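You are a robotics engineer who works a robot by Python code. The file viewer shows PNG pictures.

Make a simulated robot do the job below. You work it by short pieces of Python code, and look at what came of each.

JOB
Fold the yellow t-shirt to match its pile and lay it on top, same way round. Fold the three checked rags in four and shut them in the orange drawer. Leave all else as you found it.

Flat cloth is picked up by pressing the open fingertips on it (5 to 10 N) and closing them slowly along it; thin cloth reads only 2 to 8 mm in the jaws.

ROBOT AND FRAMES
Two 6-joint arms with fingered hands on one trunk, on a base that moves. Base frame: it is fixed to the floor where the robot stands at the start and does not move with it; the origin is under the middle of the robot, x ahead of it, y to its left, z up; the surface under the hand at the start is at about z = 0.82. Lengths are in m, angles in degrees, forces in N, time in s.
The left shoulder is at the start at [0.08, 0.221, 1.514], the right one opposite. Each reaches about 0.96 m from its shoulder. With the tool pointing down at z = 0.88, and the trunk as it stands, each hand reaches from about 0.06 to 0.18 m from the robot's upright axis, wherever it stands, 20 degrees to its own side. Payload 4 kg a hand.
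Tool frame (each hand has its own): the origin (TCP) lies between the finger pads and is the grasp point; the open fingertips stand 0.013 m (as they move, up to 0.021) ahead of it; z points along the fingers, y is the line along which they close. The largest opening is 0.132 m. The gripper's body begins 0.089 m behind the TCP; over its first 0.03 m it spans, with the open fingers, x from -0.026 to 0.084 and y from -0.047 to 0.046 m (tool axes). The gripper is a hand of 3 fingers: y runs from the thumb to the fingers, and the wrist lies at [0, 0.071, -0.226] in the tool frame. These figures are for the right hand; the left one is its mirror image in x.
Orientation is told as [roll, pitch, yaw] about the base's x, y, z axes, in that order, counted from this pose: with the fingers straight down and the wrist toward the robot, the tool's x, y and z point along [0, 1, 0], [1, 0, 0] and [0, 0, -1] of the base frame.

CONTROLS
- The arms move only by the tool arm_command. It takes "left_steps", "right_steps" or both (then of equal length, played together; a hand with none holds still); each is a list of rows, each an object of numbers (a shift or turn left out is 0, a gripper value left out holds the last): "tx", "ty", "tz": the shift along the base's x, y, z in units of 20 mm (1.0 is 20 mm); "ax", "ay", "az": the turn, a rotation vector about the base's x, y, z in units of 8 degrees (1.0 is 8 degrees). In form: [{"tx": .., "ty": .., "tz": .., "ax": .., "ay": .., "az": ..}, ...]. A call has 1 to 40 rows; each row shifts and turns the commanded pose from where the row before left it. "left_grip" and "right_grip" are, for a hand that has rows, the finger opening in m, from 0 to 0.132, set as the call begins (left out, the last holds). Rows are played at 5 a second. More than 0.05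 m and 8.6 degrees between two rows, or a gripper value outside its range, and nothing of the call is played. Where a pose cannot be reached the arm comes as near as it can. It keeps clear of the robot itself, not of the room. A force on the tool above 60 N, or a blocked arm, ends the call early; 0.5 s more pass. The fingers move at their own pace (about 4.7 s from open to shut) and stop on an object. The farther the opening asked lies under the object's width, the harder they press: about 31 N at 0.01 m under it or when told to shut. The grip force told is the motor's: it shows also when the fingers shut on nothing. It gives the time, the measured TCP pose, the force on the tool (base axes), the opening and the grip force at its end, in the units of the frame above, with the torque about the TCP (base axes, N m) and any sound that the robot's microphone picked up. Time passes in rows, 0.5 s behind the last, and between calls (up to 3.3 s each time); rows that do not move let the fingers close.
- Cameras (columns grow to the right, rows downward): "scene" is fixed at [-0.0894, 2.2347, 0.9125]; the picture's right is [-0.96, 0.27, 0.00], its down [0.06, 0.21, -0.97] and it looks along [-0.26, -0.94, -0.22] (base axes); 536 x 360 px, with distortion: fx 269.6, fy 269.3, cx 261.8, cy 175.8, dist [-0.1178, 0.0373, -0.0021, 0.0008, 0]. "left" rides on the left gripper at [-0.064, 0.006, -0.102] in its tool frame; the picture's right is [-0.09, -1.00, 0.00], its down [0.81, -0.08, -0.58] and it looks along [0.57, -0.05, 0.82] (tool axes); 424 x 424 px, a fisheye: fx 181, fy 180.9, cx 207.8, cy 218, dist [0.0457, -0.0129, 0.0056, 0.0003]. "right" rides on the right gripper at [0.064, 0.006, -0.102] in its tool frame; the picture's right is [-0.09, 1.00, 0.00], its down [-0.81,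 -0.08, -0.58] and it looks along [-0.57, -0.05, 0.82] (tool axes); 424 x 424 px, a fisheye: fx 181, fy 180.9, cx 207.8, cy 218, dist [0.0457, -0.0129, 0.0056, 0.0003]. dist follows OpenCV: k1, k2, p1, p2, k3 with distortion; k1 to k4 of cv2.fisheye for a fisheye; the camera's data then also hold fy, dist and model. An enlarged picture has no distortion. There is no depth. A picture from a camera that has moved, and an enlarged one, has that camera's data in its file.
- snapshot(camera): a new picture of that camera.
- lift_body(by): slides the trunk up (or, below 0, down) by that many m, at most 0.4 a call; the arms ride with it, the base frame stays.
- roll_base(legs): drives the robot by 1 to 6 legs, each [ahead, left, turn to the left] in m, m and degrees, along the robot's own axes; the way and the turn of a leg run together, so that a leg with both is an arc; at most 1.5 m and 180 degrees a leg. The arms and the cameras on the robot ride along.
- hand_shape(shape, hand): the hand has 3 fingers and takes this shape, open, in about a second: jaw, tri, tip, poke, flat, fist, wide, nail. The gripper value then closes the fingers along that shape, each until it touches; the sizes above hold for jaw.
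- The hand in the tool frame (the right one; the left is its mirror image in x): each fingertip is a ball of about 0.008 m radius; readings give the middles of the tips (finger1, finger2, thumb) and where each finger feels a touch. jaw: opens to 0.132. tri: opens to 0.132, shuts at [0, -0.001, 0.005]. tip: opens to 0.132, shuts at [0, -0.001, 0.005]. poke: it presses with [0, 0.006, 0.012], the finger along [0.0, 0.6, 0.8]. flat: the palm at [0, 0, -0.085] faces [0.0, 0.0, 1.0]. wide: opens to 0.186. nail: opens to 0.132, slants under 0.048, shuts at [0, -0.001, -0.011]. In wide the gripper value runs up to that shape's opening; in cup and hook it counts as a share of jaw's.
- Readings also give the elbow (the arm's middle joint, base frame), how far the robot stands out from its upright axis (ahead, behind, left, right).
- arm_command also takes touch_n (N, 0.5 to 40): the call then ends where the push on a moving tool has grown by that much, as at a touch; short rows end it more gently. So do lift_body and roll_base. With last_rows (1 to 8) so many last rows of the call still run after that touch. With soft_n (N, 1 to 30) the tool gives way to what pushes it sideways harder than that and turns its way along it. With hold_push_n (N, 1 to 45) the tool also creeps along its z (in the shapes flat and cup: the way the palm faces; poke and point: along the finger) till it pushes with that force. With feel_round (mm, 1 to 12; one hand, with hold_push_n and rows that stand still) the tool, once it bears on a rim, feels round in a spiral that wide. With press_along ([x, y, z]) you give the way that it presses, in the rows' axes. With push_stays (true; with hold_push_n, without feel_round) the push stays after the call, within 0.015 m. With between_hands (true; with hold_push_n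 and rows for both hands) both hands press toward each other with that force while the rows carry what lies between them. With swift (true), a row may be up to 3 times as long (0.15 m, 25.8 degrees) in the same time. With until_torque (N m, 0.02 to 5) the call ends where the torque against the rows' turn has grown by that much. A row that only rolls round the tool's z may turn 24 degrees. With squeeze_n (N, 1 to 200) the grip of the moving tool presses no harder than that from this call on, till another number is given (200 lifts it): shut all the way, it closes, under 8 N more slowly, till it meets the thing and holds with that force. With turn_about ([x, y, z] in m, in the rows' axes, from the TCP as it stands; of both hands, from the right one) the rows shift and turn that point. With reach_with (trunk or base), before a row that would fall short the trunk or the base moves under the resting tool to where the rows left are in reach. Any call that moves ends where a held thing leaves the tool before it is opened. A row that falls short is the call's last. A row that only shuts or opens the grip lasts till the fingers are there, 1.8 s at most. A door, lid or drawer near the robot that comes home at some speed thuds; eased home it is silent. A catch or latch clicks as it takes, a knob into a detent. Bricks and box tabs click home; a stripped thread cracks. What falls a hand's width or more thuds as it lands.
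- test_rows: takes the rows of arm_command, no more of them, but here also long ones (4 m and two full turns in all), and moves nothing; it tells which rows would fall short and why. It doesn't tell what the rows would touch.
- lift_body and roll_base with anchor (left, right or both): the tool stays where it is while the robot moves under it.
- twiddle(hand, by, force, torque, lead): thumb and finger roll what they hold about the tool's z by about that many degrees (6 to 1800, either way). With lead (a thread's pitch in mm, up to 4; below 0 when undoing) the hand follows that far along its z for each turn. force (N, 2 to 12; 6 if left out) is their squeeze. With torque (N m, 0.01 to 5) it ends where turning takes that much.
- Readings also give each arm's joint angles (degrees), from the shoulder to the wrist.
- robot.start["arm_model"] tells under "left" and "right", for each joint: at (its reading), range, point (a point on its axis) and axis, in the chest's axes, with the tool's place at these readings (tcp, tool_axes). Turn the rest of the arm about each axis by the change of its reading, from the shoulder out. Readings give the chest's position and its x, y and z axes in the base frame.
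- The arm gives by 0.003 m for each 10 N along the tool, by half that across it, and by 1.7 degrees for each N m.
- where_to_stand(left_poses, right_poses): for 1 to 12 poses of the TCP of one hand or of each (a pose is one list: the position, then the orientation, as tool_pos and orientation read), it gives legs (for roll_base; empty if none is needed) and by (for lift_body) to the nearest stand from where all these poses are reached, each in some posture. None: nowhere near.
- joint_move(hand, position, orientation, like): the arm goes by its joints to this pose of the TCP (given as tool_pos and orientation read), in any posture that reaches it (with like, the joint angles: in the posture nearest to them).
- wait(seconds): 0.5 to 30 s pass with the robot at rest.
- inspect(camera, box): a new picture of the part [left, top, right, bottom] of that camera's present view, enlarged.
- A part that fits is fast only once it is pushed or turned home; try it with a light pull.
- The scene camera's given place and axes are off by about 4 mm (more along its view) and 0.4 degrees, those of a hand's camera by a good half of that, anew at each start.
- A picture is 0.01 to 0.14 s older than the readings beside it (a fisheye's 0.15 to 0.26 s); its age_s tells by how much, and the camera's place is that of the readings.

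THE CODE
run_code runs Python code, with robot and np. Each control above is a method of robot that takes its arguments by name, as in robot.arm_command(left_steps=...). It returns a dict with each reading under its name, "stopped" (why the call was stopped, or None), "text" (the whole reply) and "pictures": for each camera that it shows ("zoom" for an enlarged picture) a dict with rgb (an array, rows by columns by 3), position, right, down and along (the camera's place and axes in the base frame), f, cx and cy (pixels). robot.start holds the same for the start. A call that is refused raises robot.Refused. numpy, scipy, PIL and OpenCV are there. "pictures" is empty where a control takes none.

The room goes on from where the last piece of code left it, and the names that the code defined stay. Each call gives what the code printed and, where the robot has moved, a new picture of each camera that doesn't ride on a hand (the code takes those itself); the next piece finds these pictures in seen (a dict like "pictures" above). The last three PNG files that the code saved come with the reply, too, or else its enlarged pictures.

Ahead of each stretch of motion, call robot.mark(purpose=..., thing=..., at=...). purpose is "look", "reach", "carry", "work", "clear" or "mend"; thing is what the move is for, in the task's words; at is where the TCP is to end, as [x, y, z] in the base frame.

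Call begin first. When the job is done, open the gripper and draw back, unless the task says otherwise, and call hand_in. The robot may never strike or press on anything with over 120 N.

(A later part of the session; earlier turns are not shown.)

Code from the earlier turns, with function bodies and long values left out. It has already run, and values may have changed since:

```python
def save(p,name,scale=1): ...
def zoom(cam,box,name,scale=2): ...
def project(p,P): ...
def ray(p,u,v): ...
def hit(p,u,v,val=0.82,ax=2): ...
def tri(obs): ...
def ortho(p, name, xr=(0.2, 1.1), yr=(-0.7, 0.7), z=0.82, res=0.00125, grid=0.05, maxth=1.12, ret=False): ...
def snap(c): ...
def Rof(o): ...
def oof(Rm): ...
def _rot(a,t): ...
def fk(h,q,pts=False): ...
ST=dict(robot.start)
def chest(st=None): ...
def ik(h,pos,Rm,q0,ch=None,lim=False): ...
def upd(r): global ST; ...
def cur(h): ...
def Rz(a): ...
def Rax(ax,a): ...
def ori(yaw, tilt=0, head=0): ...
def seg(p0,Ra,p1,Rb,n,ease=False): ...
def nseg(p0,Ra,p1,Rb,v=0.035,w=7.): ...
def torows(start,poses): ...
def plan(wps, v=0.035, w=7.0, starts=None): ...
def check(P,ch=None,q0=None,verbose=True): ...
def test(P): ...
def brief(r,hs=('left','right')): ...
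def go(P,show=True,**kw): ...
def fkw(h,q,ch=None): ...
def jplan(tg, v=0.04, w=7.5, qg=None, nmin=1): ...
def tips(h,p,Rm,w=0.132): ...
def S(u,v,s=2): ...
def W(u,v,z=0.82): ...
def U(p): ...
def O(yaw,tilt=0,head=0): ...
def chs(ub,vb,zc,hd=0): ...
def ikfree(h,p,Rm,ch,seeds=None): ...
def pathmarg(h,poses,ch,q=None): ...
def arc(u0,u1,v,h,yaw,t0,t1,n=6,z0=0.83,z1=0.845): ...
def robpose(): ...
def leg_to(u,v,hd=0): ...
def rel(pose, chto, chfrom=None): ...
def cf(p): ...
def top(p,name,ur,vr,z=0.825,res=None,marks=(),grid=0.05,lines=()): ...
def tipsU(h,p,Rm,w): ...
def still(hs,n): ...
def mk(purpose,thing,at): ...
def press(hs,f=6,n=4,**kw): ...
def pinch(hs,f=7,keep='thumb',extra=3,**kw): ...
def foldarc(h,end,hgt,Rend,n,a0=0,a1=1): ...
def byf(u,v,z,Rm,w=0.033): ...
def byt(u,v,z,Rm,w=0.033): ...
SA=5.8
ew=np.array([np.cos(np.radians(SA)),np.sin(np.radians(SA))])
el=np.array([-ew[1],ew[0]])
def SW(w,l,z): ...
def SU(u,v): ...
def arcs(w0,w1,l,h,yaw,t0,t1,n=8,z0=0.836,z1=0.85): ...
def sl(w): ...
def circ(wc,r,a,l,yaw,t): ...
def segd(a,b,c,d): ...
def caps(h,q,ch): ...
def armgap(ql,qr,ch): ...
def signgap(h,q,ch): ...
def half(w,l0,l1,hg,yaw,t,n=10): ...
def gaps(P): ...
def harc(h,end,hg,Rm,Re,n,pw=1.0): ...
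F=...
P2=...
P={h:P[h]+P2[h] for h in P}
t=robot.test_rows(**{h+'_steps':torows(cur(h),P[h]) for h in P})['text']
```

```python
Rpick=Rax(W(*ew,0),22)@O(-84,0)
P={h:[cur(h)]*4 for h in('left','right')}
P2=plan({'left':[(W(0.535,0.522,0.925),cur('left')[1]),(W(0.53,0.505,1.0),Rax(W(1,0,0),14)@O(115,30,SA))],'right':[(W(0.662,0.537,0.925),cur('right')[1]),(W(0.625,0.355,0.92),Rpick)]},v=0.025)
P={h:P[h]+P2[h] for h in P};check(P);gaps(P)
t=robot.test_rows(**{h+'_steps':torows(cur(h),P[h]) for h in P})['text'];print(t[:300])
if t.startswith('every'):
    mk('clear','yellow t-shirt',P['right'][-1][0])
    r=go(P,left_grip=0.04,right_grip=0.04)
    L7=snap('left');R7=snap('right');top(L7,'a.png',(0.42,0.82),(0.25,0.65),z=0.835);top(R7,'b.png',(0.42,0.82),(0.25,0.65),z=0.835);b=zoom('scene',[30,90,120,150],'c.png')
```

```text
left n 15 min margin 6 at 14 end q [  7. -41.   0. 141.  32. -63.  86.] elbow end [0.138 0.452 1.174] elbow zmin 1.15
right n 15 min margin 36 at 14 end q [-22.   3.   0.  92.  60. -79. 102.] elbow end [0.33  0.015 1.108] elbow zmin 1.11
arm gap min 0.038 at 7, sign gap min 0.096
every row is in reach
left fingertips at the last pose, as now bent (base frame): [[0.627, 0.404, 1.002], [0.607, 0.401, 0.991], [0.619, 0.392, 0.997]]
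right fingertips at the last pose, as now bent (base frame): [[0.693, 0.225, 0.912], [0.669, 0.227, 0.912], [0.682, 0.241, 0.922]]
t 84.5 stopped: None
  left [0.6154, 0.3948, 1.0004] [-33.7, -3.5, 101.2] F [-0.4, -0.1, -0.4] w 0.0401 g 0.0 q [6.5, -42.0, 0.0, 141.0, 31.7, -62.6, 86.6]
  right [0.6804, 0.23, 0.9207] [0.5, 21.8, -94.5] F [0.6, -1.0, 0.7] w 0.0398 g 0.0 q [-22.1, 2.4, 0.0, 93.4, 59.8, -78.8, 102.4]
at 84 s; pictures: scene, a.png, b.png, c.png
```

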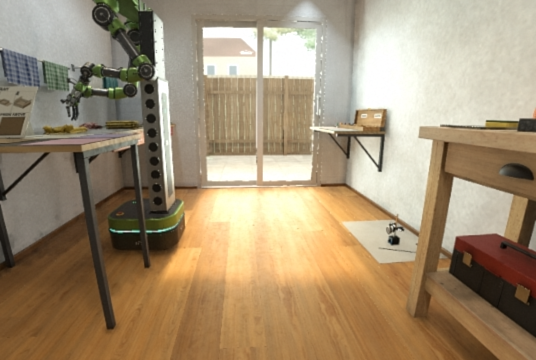

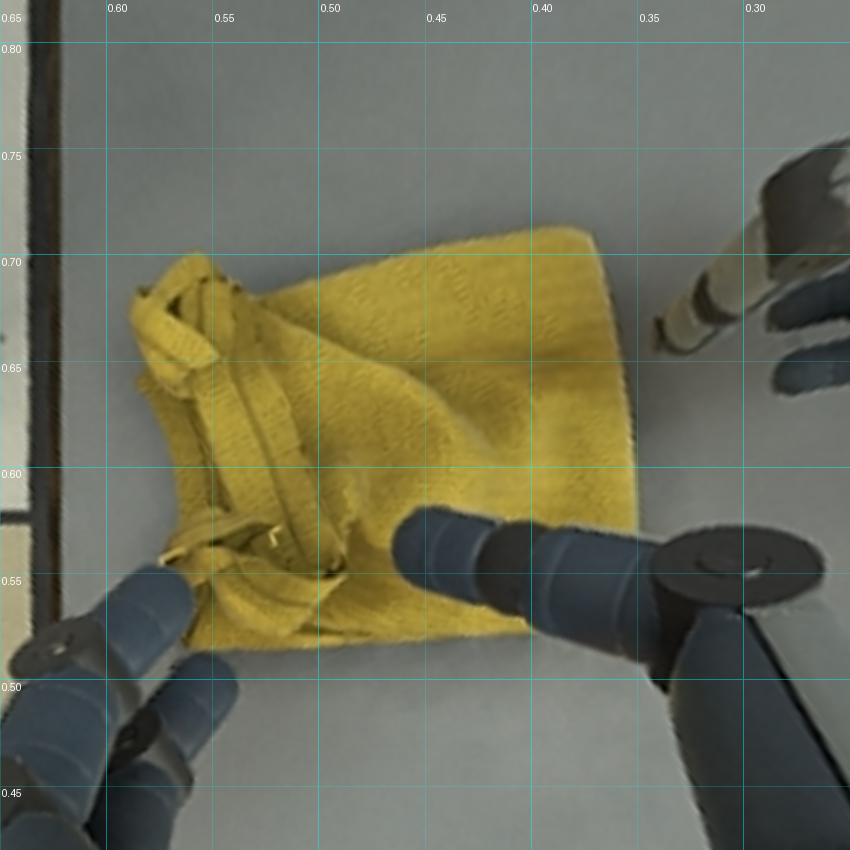

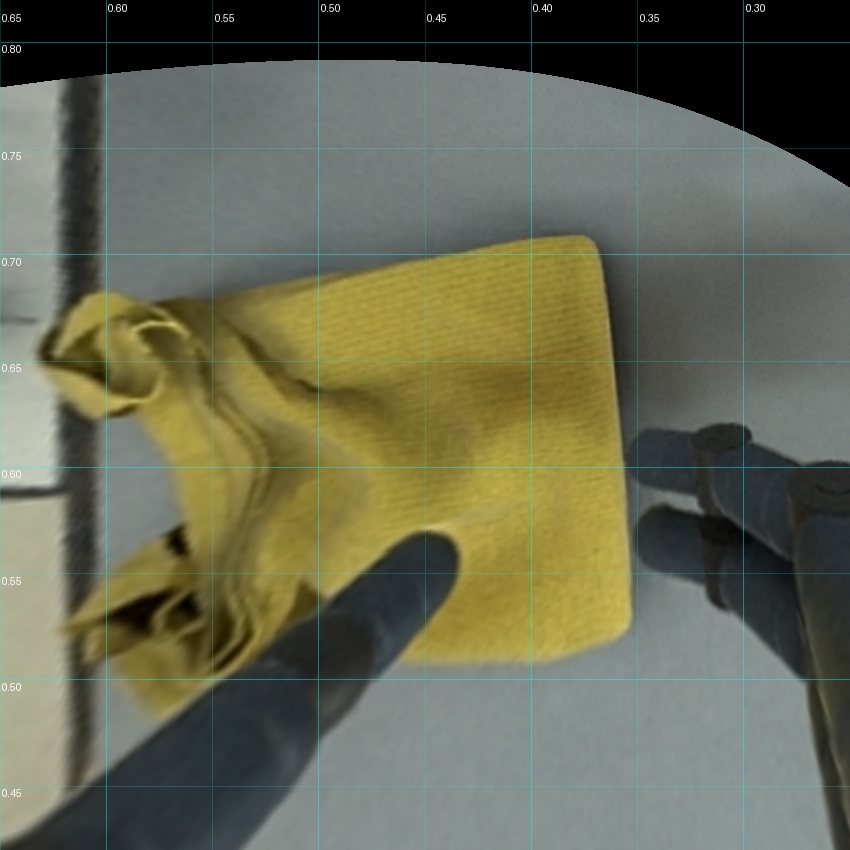

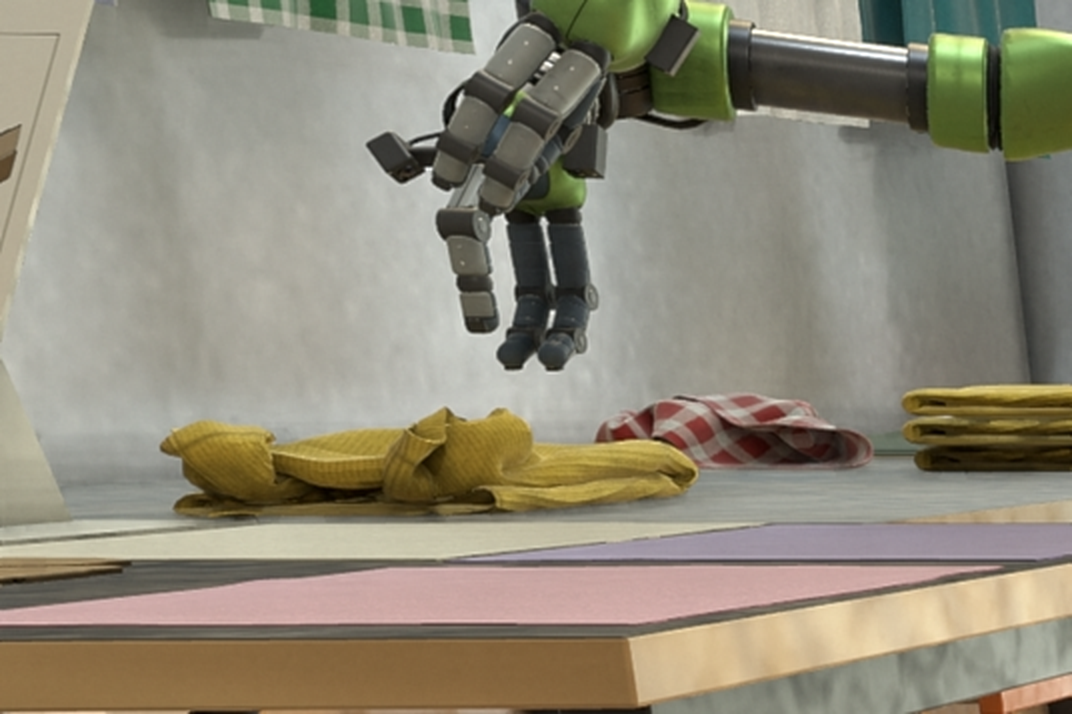

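```python
a=zoom('left',[160,100,290,230],'a.png');b=zoom('right',[30,150,170,290],'b.png')
```

```text
at 84 s; pictures: a.png, b.png
```

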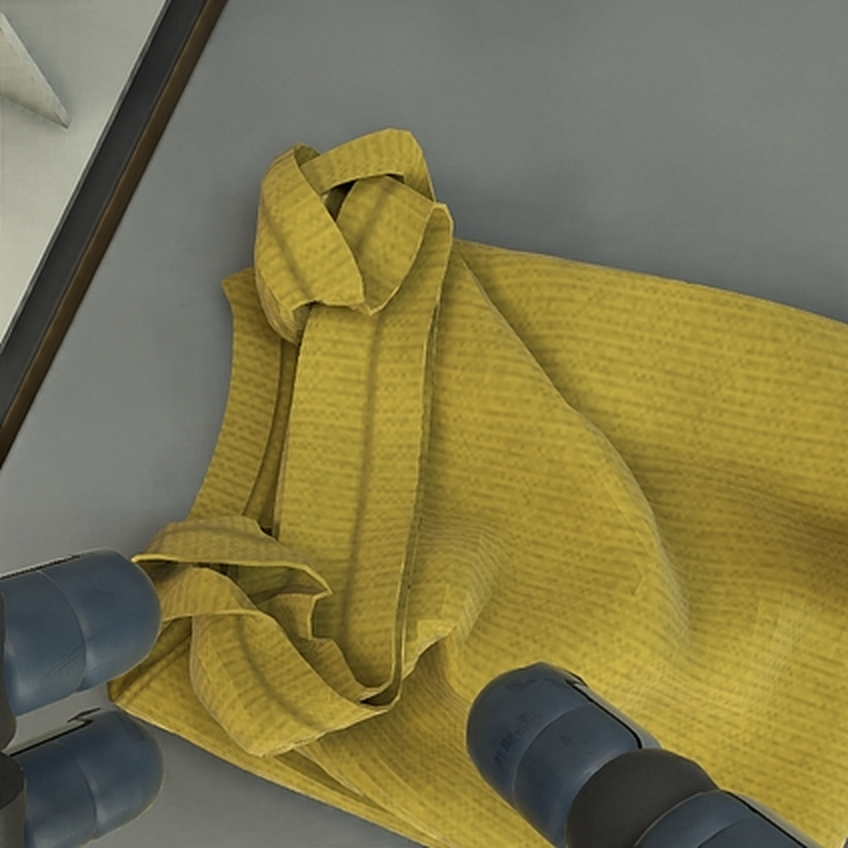

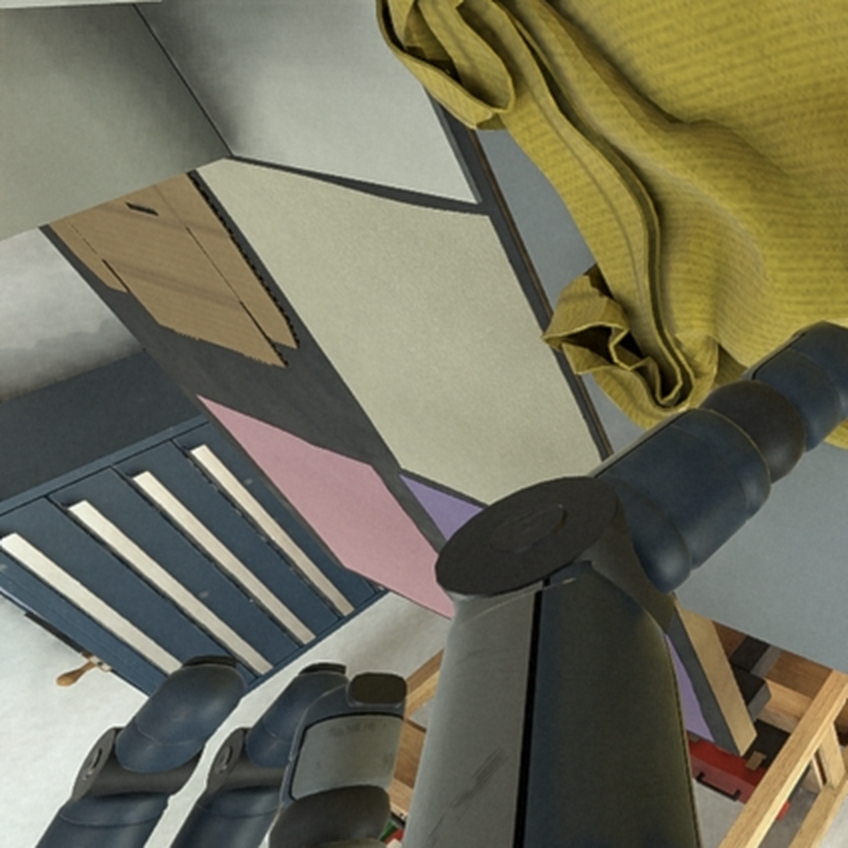

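```python
Rl=O(162,0)
gr=byf(0.616,0.345,0.832,Rpick,0.04)
gl=(W(0.600,0.474,0.905),Rl)
print(U(gr[0]),np.array(tipsU('right',*gr,0.04)),np.array(tipsU('left',*gl,0.07)))
P=plan({'left':[gl],'right':[gr]},v=0.018,w=6)
check(P);gaps(P)
P2=plan({'left':[(W(0.600,0.474,0.861),Rl)],'right':[gr]},starts={h:P[h][-1] for h in P})
PP={h:P[h]+P2[h] for h in P};gaps(PP);test(PP)
```

```text
[0.613 0.369 0.847] [[0.628 0.346 0.832]
 [0.604 0.344 0.832]
 [0.611 0.396 0.854]] [[0.555 0.476 0.9  ]
 [0.563 0.499 0.9  ]
 [0.641 0.461 0.901]]
left n 11 min margin 8 at 0 end q [ -0. -18.   0. 117.  13. -61. 160.] elbow end [0.28  0.452 1.112] elbow zmin 1.11
right n 11 min margin 37 at 0 end q [-25.   4.   0.  79.  63. -70.  92.] elbow end [0.334 0.018 1.109] elbow zmin 1.11
arm gap min 0.052 at 10, sign gap min 0.103
arm gap min 0.049 at 12, sign gap min 0.098
every row is in reach
left fingertips at the last pose, as now bent (base frame): [[0.661, 0.377, 0.856], [0.649, 0.356, 0.855], [0.705, 0.339, 0.856]]
right fingertips at the last pose, as now bent (base frame): [[0.683, 0.222, 0.832], [0.659, 0.224, 0.832], [0.676, 0.275, 0.854]]
at 84 s; pictures: scene
```

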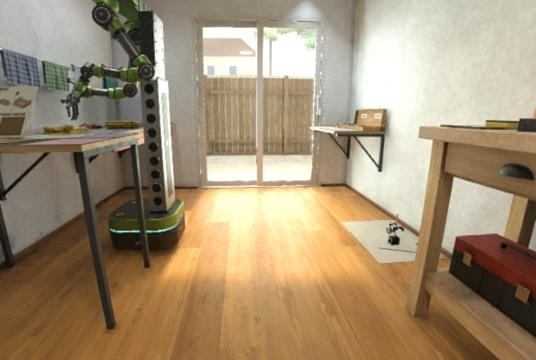

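```python
Rpick=Rax(W(*ew,0),13)@O(-84,0)
gr=byf(0.616,0.346,0.833,Rpick,0.036)
P=plan({'left':[gl],'right':[gr]},v=0.018,w=6);gaps(P)
mk('reach','yellow t-shirt (fold)',gr[0])
r=go(P,left_grip=0.07,right_grip=0.036)
r=press(['right'],6,5)
a=zoom('right',[110,110,300,300],'a.png')
mk('work','yellow t-shirt (pinch fold)',cur('right')[0])
r=pinch(['right'],f=6,keep='none')
print(ST['right_fingertips'])
b=zoom('right',[110,110,300,300],'b.png');L7=snap('left');top(L7,'c.png',(0.48,0.76),(0.32,0.60),z=0.855,marks=tipsU('left',*cur('left'),0.07),grid=0.02)
```

```text
arm gap min 0.047 at 10, sign gap min 0.103
t 87.2 stopped: None
  left [0.6793, 0.3523, 0.9049] [-0.2, -0.2, 151.2] F [-0.5, 0.2, -0.1] w 0.0689 g 0.0 q [-0.6, -18.3, 0.0, 117.8, 12.3, -61.4, 160.5]
  right [0.6736, 0.2475, 0.8434] [-0.1, 13.4, -95.0] F [0.0, -0.9, 1.3] w 0.0369 g 0.1 q [-28.6, 4.4, 0.0, 81.5, 52.4, -69.5, 100.5]
t 88.5 stopped: None
  right [0.673, 0.2488, 0.8397] [-0.1, 13.5, -94.9] F [0.3, -1.0, 2.8] w 0.0369 g 0.0 q [-28.7, 4.5, 0.0, 80.7, 52.6, -68.9, 100.0]
  | left_mean force: [-0.55, -0.08, 0.06]
  | right_mean force: [0.25, -0.67, 1.42]
  | right_touch: [[0.0128, 0.0253, 0.0139], [-0.0102, 0.025, 0.0132], -]
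t 93.1 stopped: None
  right [0.6739, 0.2498, 0.8346] [-0.1, 13.7, -94.9] F [-0.4, -0.2, 5.9] w 0.002 g 31.0 q [-28.7, 4.9, 0.0, 79.2, 53.1, -68.3, 99.1]
  | left_mean force: [-0.33, -0.1, 0.14]
  | right_mean force: [-0.16, -0.66, 5.43]
[[0.0122, 0.0013, 0.0033], [-0.0117, 0.0039, 0.0051], [0.0001, -0.0114, 0.0021]]
at 93 s; pictures: scene, a.png, b.png, c.png
```

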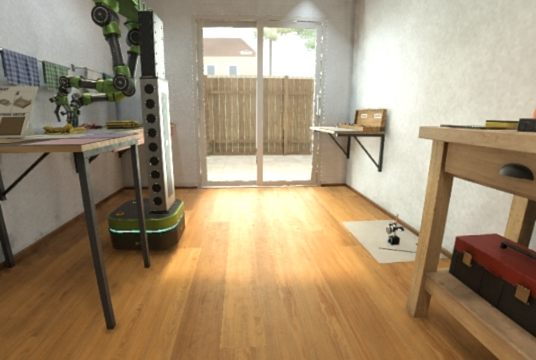

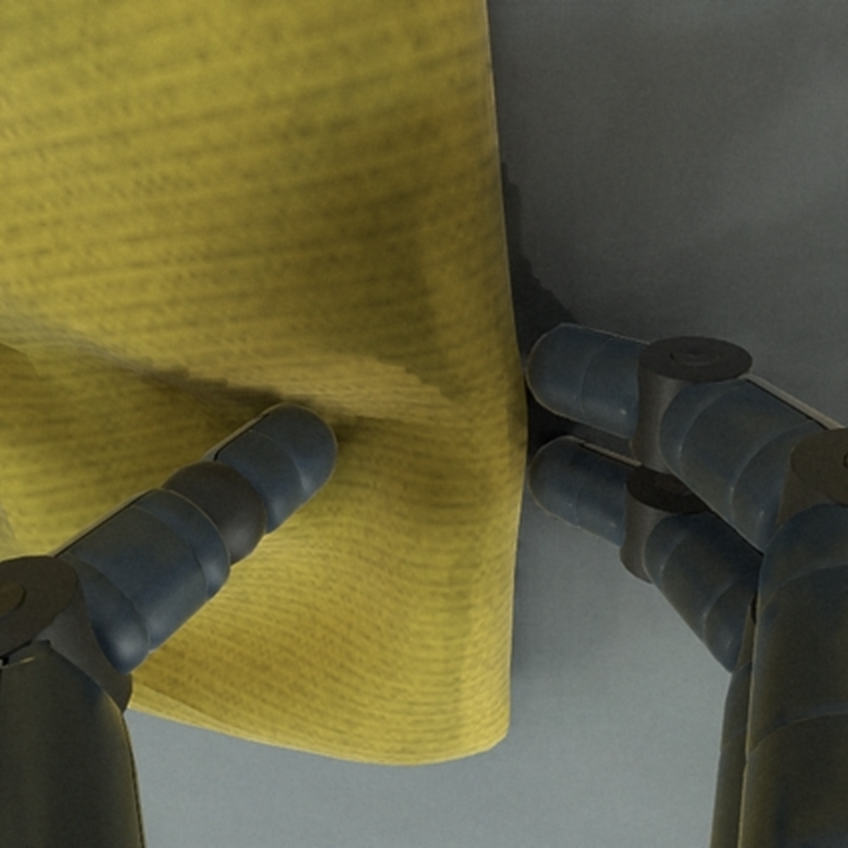

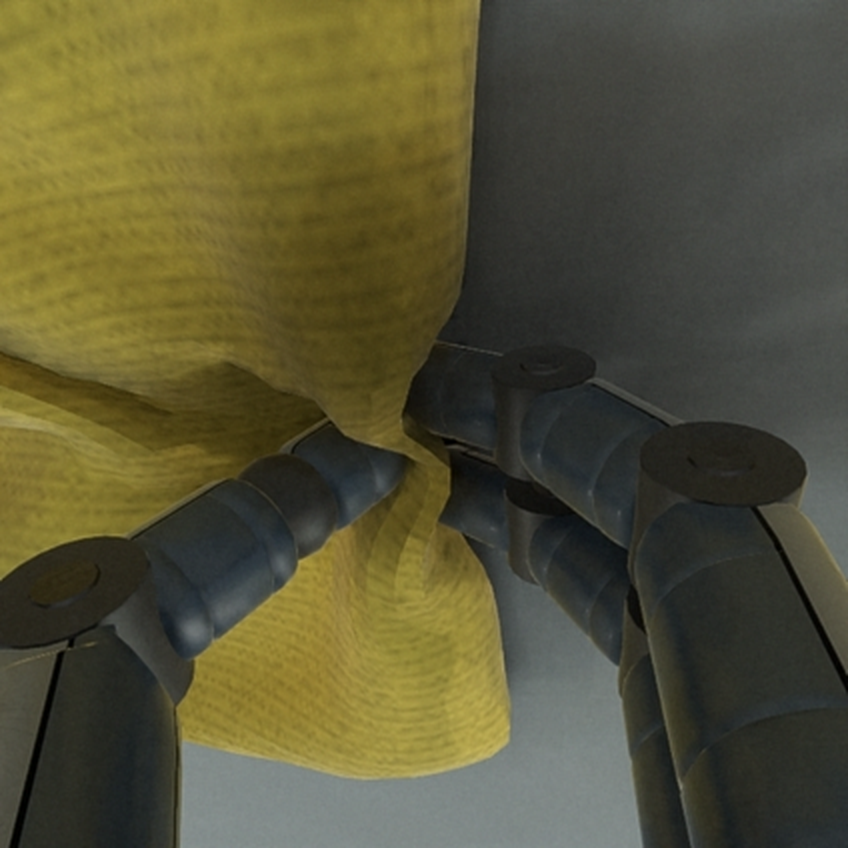

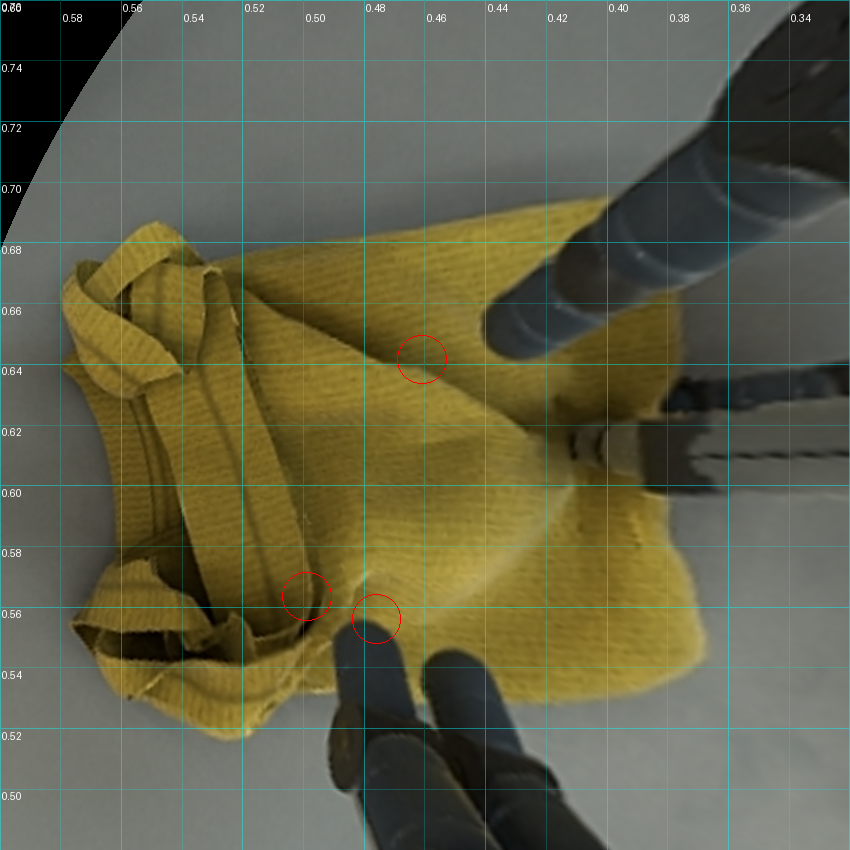

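```python
mk('work','yellow t-shirt (turn hem cuff down)',W(0.598,0.459,0.862))
pr,Rr=cur('right');up=np.array([0,0,0.008])
P=plan({'left':[(W(0.598,0.459,0.862),Rl),(W(0.598,0.48,0.860),Rl)],'right':[(pr+up,Rr),(pr+up*2.5-0.115*W(*el,0),Rr)]},v=0.012)
gaps(P)
r=go(P)
L7=snap('left');top(L7,'a.png',(0.47,0.79),(0.22,0.54),z=0.845,grid=0.02);b=zoom('scene',[30,90,120,150],'c.png');R7=snap('right');save(R7,'r.png',2)
```

```text
arm gap min 0.020 at 3, sign gap min 0.094
t 96.5 stopped: None
  left [0.6778, 0.3584, 0.8596] [-0.2, -0.2, 151.2] F [-0.5, -0.5, 0.5] w 0.0689 g 0.1 q [0.7, -18.6, 0.0, 110.4, 14.4, -54.3, 156.9]
  right [0.663, 0.1349, 0.8527] [-0.2, 13.2, -95.0] F [0.3, 0.0, 0.6] w 0.002 g 31.5 q [-12.6, -0.4, 0.0, 88.6, 53.1, -83.7, 92.7]
at 97 s; pictures: scene, a.png, c.png, r.png
```

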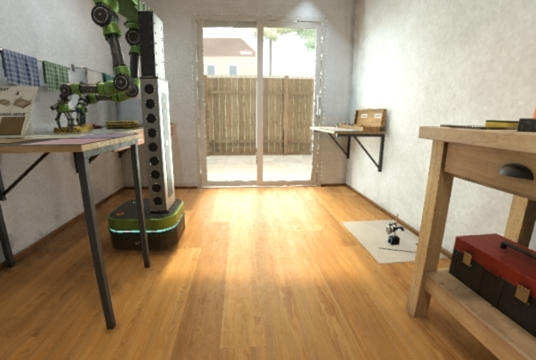

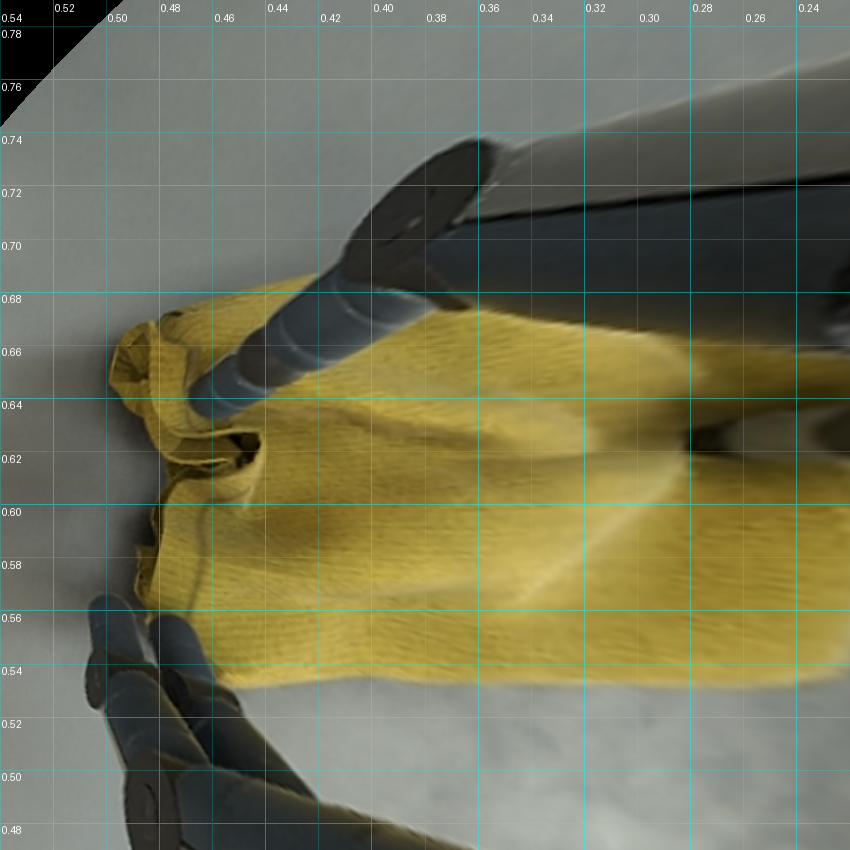

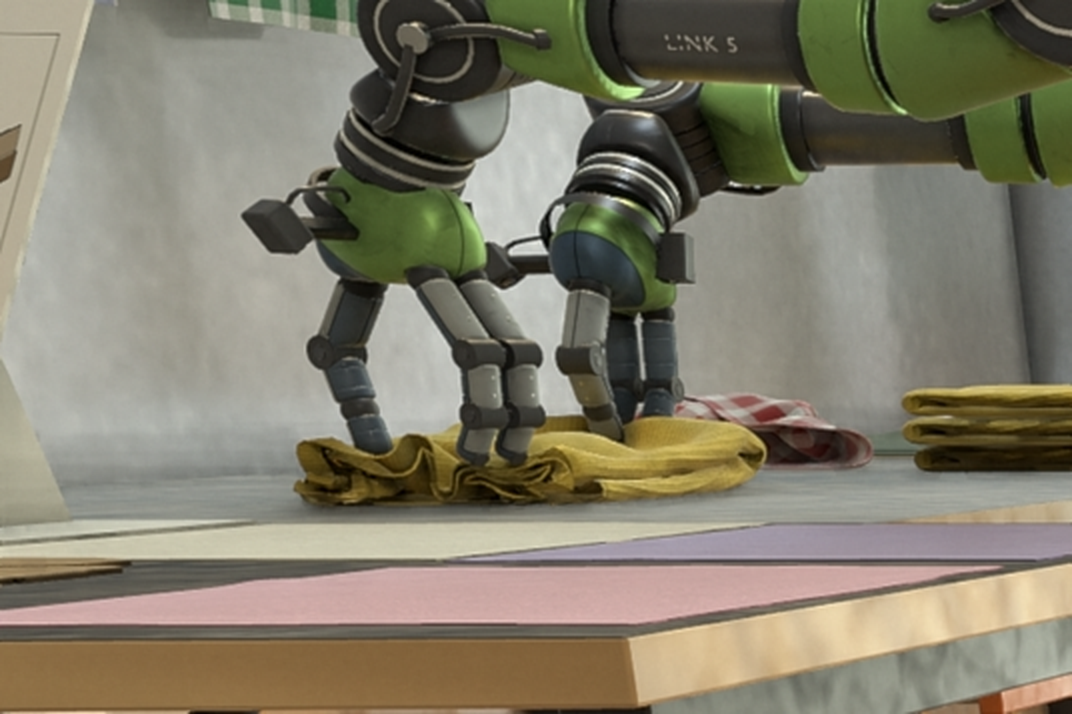

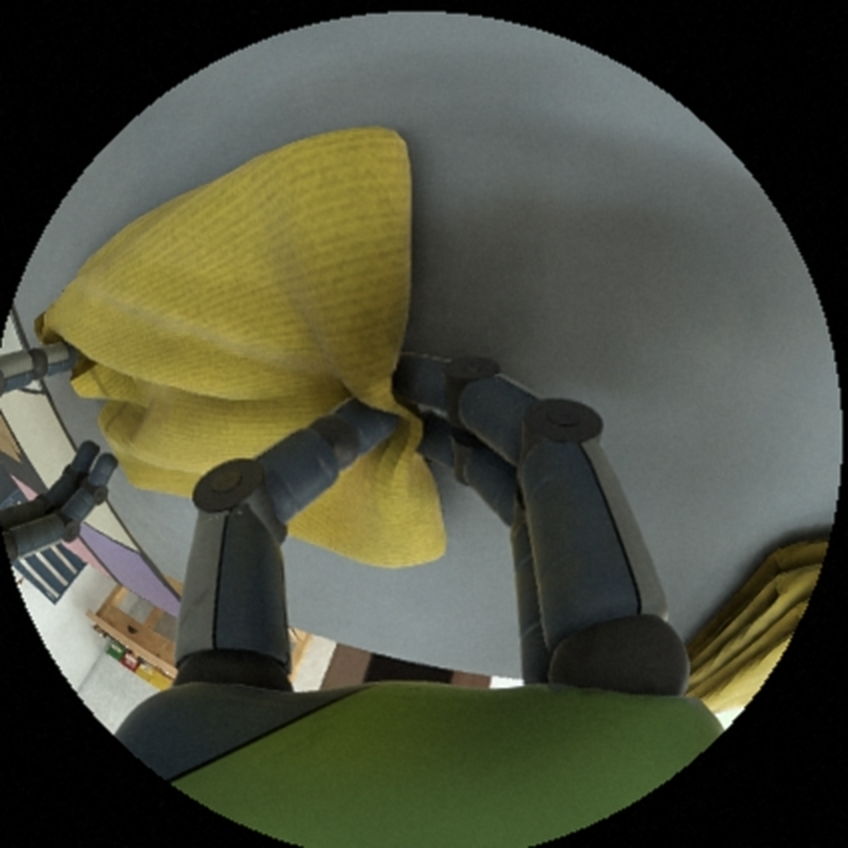

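```python
PA=9.9;pa=np.array([np.cos(np.radians(PA)),np.sin(np.radians(PA))]);pb=np.array([-pa[1],pa[0]])
PC=U([0.435,-0.157,0])[:2];print(PC)
def PW(a,b,z): q=PC+a*pa+b*pb;return W(q[0],q[1],z)
lay=[(PW(-0.115+0.235*s,0,1.15-0.245*s),O(-170,-30*s,PA)) for s in np.linspace(0,1,8)]
for ub in(0.0,0.04):
  for zc in(1.52,1.56):
    m,q=pathmarg('right',lay,chs(ub,0.28,zc));print(ub,zc,m);print(q[[0,3,7]].round(0))
pr,Rr=cur('right')
P=plan({'left':[(W(0.598,0.485,0.875),Rl),(W(0.585,0.47,0.93),O(160,5)),(W(0.57,0.45,0.99),O(155,10))],
        'right':[(pr-0.03*W(*el,0)+[0,0,0.03],Rr),(W(0.62,0.215,0.98),O(-100,5)),(W(0.60,0.19,1.09),O(-125,10))]},v=0.02,w=5)
check(P);gaps(P);test(P)
```

```text
[ 0.457 -0.072]
0.0 1.52 2.3150288948104105
[[  40.   -6.    0.  145.   31. -108.  148.]
 [  21.    2.    0.  117.   14.  -95.  153.]
 [  10.   30.    0.   53.    4.  -74.  159.]]
0.0 1.56 6.145904372458631
[[  40.  -11.    0.  141.   30. -100.  144.]
 [  21.    0.    0.  112.   14.  -89.  151.]
 [  10.   33.    0.   40.    4.  -64.  158.]]
0.04 1.52 -2.05998239557519
[[  46.  -11.    0.  149.   34. -110.  144.]
 [  24.   -3.    0.  123.   15.  -97.  151.]
 [  11.   22.    0.   66.    4.  -78.  158.]]
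0.04 1.56 2.0468939504361003
[[  46.  -16.    0.  145.   33. -102.  139.]
 [  24.   -5.    0.  118.   15.  -90.  149.]
 [  11.   24.    0.   56.    4.  -71.  158.]]
left n 14 min margin 11 at 13 end q [ -5. -27.   0. 135.  14. -61. 157.] elbow end [0.226 0.473 1.13 ] elbow zmin 1.11
right n 14 min margin 6 at 13 end q [-17.  -8.   0. 140.  21. -90. 147.] elbow end [0.259 0.001 1.104] elbow zmin 1.10
arm gap min 0.158 at 0, sign gap min 0.089
every row is in reach
left fingertips at the last pose, as now bent (base frame): [[0.619, 0.369, 0.979], [0.605, 0.35, 0.977], [0.681, 0.309, 0.993]]
right fingertips at the last pose, as now bent (base frame): [[0.633, 0.064, 1.088], [0.616, 0.079, 1.083], [0.634, 0.081, 1.088]]
at 97 s; pictures: scene
```

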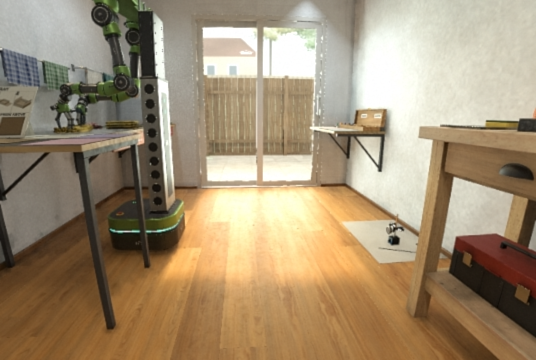

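```python
P=plan({'left':[(W(0.598,0.485,0.875),Rl),(W(0.585,0.47,0.92),O(160,5)),(W(0.57,0.45,0.97),O(155,10))],
        'right':[(pr-0.03*W(*el,0)+[0,0,0.03],Rr),(W(0.625,0.215,0.96),Rax(W(*ew,0),6)@O(-86,3)),(W(0.62,0.20,1.04),O(-92,8))]},v=0.02,w=5)
check(P);gaps(P)
t=robot.test_rows(**{h+'_steps':torows(cur(h),P[h]) for h in P})['text'];print(t[:300])
if t.startswith('every'):
    mk('carry','yellow t-shirt',PW(0.12,0,0.9))
    r=go(P)
    r=upd(robot.lift_body(by=0.08));brief(r)
    L7=snap('left');R7=snap('right');save(L7,'l.png',2);save(R7,'r.png',2);b=zoom('scene',[20,65,130,150],'c.png')
```

```text
left n 12 min margin 14 at 11 end q [ -5. -28.   0. 132.  15. -58. 155.] elbow end [0.222 0.474 1.131] elbow zmin 1.11
right n 12 min margin 13 at 11 end q [ -13.   -3.    0.  126.   37. -101.  117.] elbow end [0.295 0.003 1.104] elbow zmin 1.10
arm gap min 0.158 at 0, sign gap min 0.089
every row is in reach
left fingertips at the last pose, as now bent (base frame): [[0.619, 0.369, 0.959], [0.605, 0.35, 0.957], [0.681, 0.309, 0.973]]
right fingertips at the last pose, as now bent (base frame): [[0.659, 0.075, 1.038], [0.636, 0.079, 1.033], [0.651, 0.091, 1.037]]
t 99.7 stopped: None
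  left [0.6448, 0.3343, 0.9705] [-4.3, 9.3, 143.7] F [0.1, -0.8, 0.1] w 0.0689 g 0.0 q [-5.0, -28.4, 0.0, 132.8, 14.5, -56.9, 155.8]
  right [0.6472, 0.079, 1.04] [7.9, 0.2, -102.9] F [0.4, -0.3, -0.4] w 0.0019 g 31.0 q [-13.1, -2.9, 0.0, 126.8, 37.5, -101.5, 117.4]
t 101.5 stopped: None
  left [0.6452, 0.334, 1.0497] [-4.3, 9.3, 143.7] F [-0.4, 0.0, -0.2] w 0.0689 g 0.0 q [-5.1, -28.3, 0.0, 132.7, 14.4, -56.8, 155.9]
  right [0.6474, 0.0785, 1.1195] [7.8, 0.2, -102.9] F [0.0, 0.2, -1.0] w 0.0019 g 30.9 q [-13.0, -2.9, 0.0, 126.7, 37.5, -101.4, 117.3]
at 103 s; pictures: scene, l.png, r.png, c.png
```

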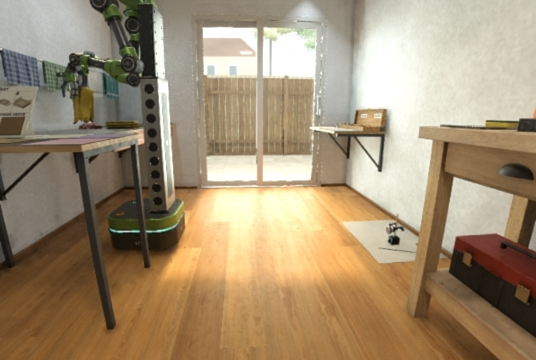

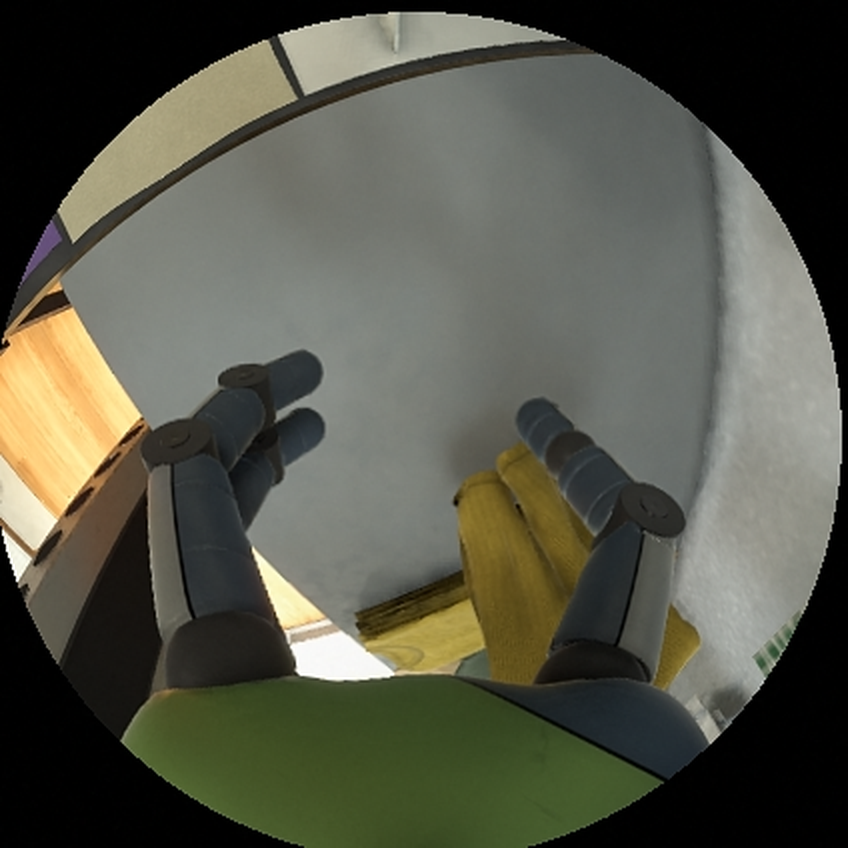

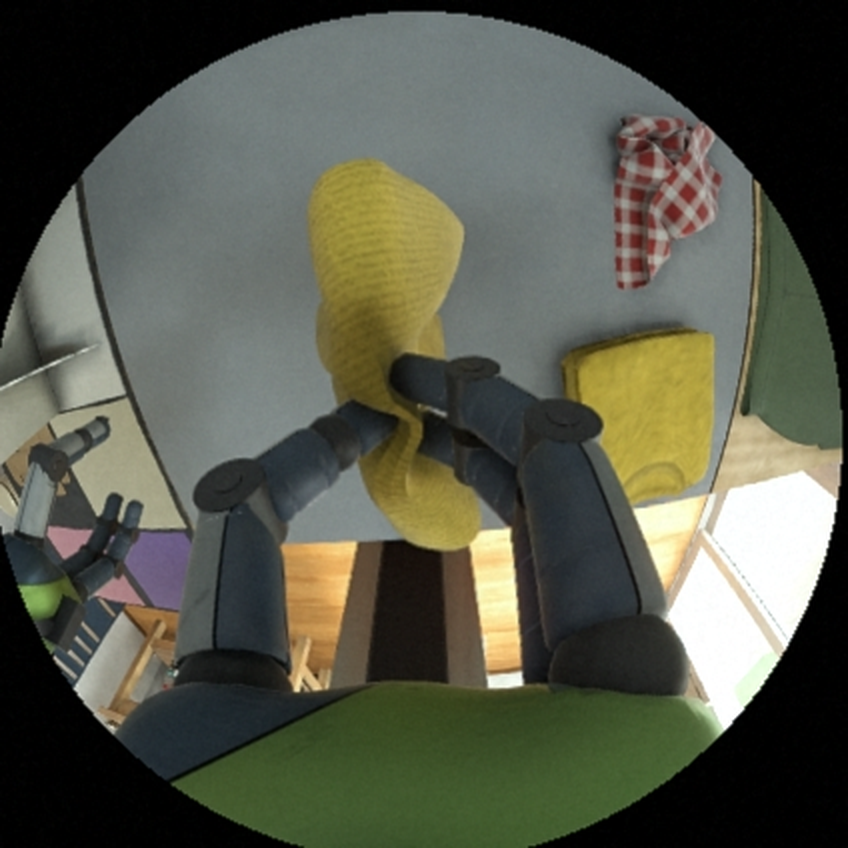

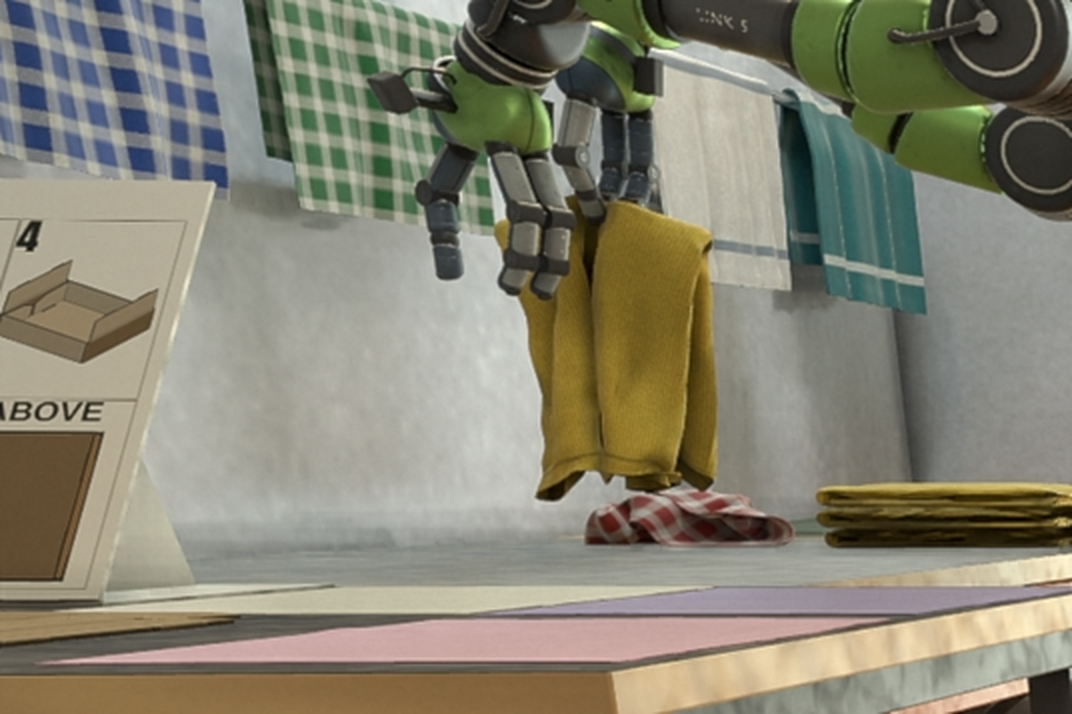

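```python
r=upd(robot.roll_base(legs=[leg_to(-0.01,0.28)]));brief(r);print(ST['robot x, y, heading'])
P=plan({'left':[(W(0.40,0.38,1.03),O(150,5)),(W(0.42,0.25,1.0),O(150,0))],
        'right':[(W(0.40,0.10,1.155),O(-125,10)),(PW(-0.13,0,1.155),O(-170,3,PA))]},v=0.02,w=5)
check(P);gaps(P)
t=robot.test_rows(**{h+'_steps':torows(cur(h),P[h]) for h in P})['text'];print(t[:300])
```

```text
t 105.8 stopped: None
  left [0.4456, 0.3781, 1.0497] [-4.3, 9.2, 144.0] F [0.0, -0.2, -0.3] w 0.0689 g 0.2 q [-5.1, -28.3, 0.0, 132.7, 14.4, -56.9, 155.9]
  right [0.4491, 0.1228, 1.1194] [7.8, 0.2, -102.6] F [-0.1, -0.1, 0.1] w 0.0019 g 31.2 q [-13.0, -2.9, 0.0, 126.7, 37.5, -101.4, 117.3]
[0.0419, 0.2766, -10.5]
left n 18 min margin -14 at 17 end q [-36.  -2.   0. 105.  -4. -63. 187.] elbow end [0.173 0.462 1.185] elbow zmin 1.18
right n 18 min margin 3 at 11 end q [ 43. -12.   0. 142.  33. -99. 142.] elbow end [0.052 0.077 1.186] elbow zmin 1.18
arm gap min 0.169 at 0, sign gap min 0.251
left hand would fall short: row 11, 12, 13, 14, 15, 16, 17, 18 (row 11: joint 6 at its end (1 is at the shoulder); short by 0.014 m and 1.0 degrees; no clear posture reaches the last pose from here; it does with the base 0.1 m ahead and 0.0 to the left; it does with the tool turned by [-10.0, -11.0,
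at 106 s; pictures: scene
```

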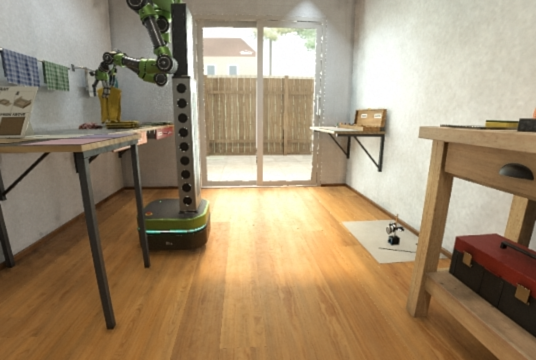

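```python
def camat(h,pose):
    p,Rm=pose;sx=1 if h=='right' else -1
    ref=L7 if h=='left' else R7
    d=dict(ref);d['position']=p+Rm@np.array([0.064*sx,0.006,-0.102])
    d['right']=Rm@np.array([-0.09,1.0*sx,0]);d['down']=Rm@np.array([-0.81*sx,-0.08,-0.58]);d['along']=Rm@np.array([-0.57*sx,-0.05,0.82]);return d
cor=np.array([PW(a,b,0.88) for a in(-0.12,0.12) for b in(-0.1,0.1)])
for pose in[(W(0.42,0.25,1.05),O(110,30)),(W(0.40,0.22,1.08),O(100,40)),(W(0.42,0.25,1.05),Rax(W(1,0,0),-25)@O(120,25))]:
    print((project(camat('left',pose),cor)[0]*2).round(0).tolist())
lp=(W(0.40,0.25,1.07),Rax(W(1,0,0),-20)@O(112,35))
print((project(camat('left',lp),cor)[0]*2).round(0).tolist())
P=plan({'left':[(W(0.39,0.38,1.06),O(135,20)),lp],
        'right':[(W(0.41,0.10,1.155),O(-125,12)),(PW(-0.13,0,1.155),O(-170,4,PA))]},v=0.02,w=5)
check(P);gaps(P)
t=robot.test_rows(**{h+'_steps':torows(cur(h),P[h]) for h in P})['text'];print(t[:300])
```

```text
[[669.0, 573.0], [557.0, 576.0], [714.0, 399.0], [612.0, 351.0]]
[[691.0, 543.0], [569.0, 560.0], [689.0, 360.0], [570.0, 333.0]]
[[512.0, 511.0], [423.0, 508.0], [582.0, 374.0], [513.0, 317.0]]
[[551.0, 530.0], [457.0, 532.0], [589.0, 380.0], [508.0, 332.0]]
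left n 18 min margin 14 at 0 end q [-35. -24.   0. 121.  32. -26. 125.] elbow end [0.076 0.564 1.203] elbow zmin 1.20
right n 18 min margin 3 at 12 end q [ 44. -12.   0. 142.  34. -98. 141.] elbow end [0.05  0.08  1.186] elbow zmin 1.18
arm gap min 0.170 at 0, sign gap min 0.256
every row is in reach
left fingertips at the last pose, as now bent (base frame): [[0.446, 0.209, 1.049], [0.425, 0.2, 1.04], [0.448, 0.132, 1.09]]
right fingertips at the last pose, as now bent (base frame): [[0.303, -0.166, 1.152], [0.301, -0.142, 1.15], [0.317, -0.154, 1.153]]
at 108 s; pictures: scene
```

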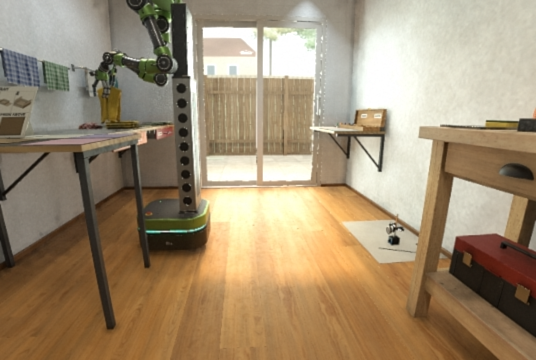

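```python
lp=(W(0.42,0.22,1.04),Rax(W(1,0,0),-40)@O(130,20))
print((project(camat('left',lp),cor)[0]*2).round(0).tolist())
P=plan({'left':[(W(0.40,0.36,1.05),Rax(W(1,0,0),-18)@O(142,15)),lp],
        'right':[(W(0.41,0.10,1.155),O(-125,12)),(PW(-0.13,0,1.155),O(-170,4,PA))]},v=0.02,w=5)
check(P);gaps(P)
t=robot.test_rows(**{h+'_steps':torows(cur(h),P[h]) for h in P})['text'];print(t[:300])
if t.startswith('every'):
    r=go(P)
    L7=snap('left');R7=snap('right');save(L7,'l.png',2);save(R7,'r.png',2);b=zoom('scene',[70,65,180,150],'c.png')
```

```text
[[424.0, 454.0], [337.0, 445.0], [522.0, 331.0], [473.0, 262.0]]
left n 18 min margin 15 at 0 end q [-26. -18.   0. 108.  72. -25. 119.] elbow end [0.092 0.527 1.193] elbow zmin 1.19
right n 18 min margin 3 at 12 end q [ 44. -12.   0. 142.  34. -98. 141.] elbow end [0.05  0.08  1.186] elbow zmin 1.18
arm gap min 0.172 at 0, sign gap min 0.252
every row is in reach
left fingertips at the last pose, as now bent (base frame): [[0.443, 0.164, 1.006], [0.423, 0.152, 1.01], [0.477, 0.111, 1.066]]
right fingertips at the last pose, as now bent (base frame): [[0.303, -0.166, 1.152], [0.301, -0.142, 1.15], [0.317, -0.154, 1.153]]
t 112.9 stopped: None
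  left [0.453, 0.1378, 1.0404] [16.5, 41.1, 132.7] F [-0.4, 0.2, 1.2] w 0.0689 g 0.0 q [-26.1, -18.5, 0.0, 108.9, 70.9, -24.4, 120.0]
  right [0.3045, -0.1538, 1.1551] [0.2, 3.9, 179.3] F [-0.2, -0.5, -0.4] w 0.0019 g 31.5 q [44.0, -12.7, 0.0, 142.4, 34.4, -98.2, 140.8]
at 114 s; pictures: scene, l.png, r.png, c.png
```

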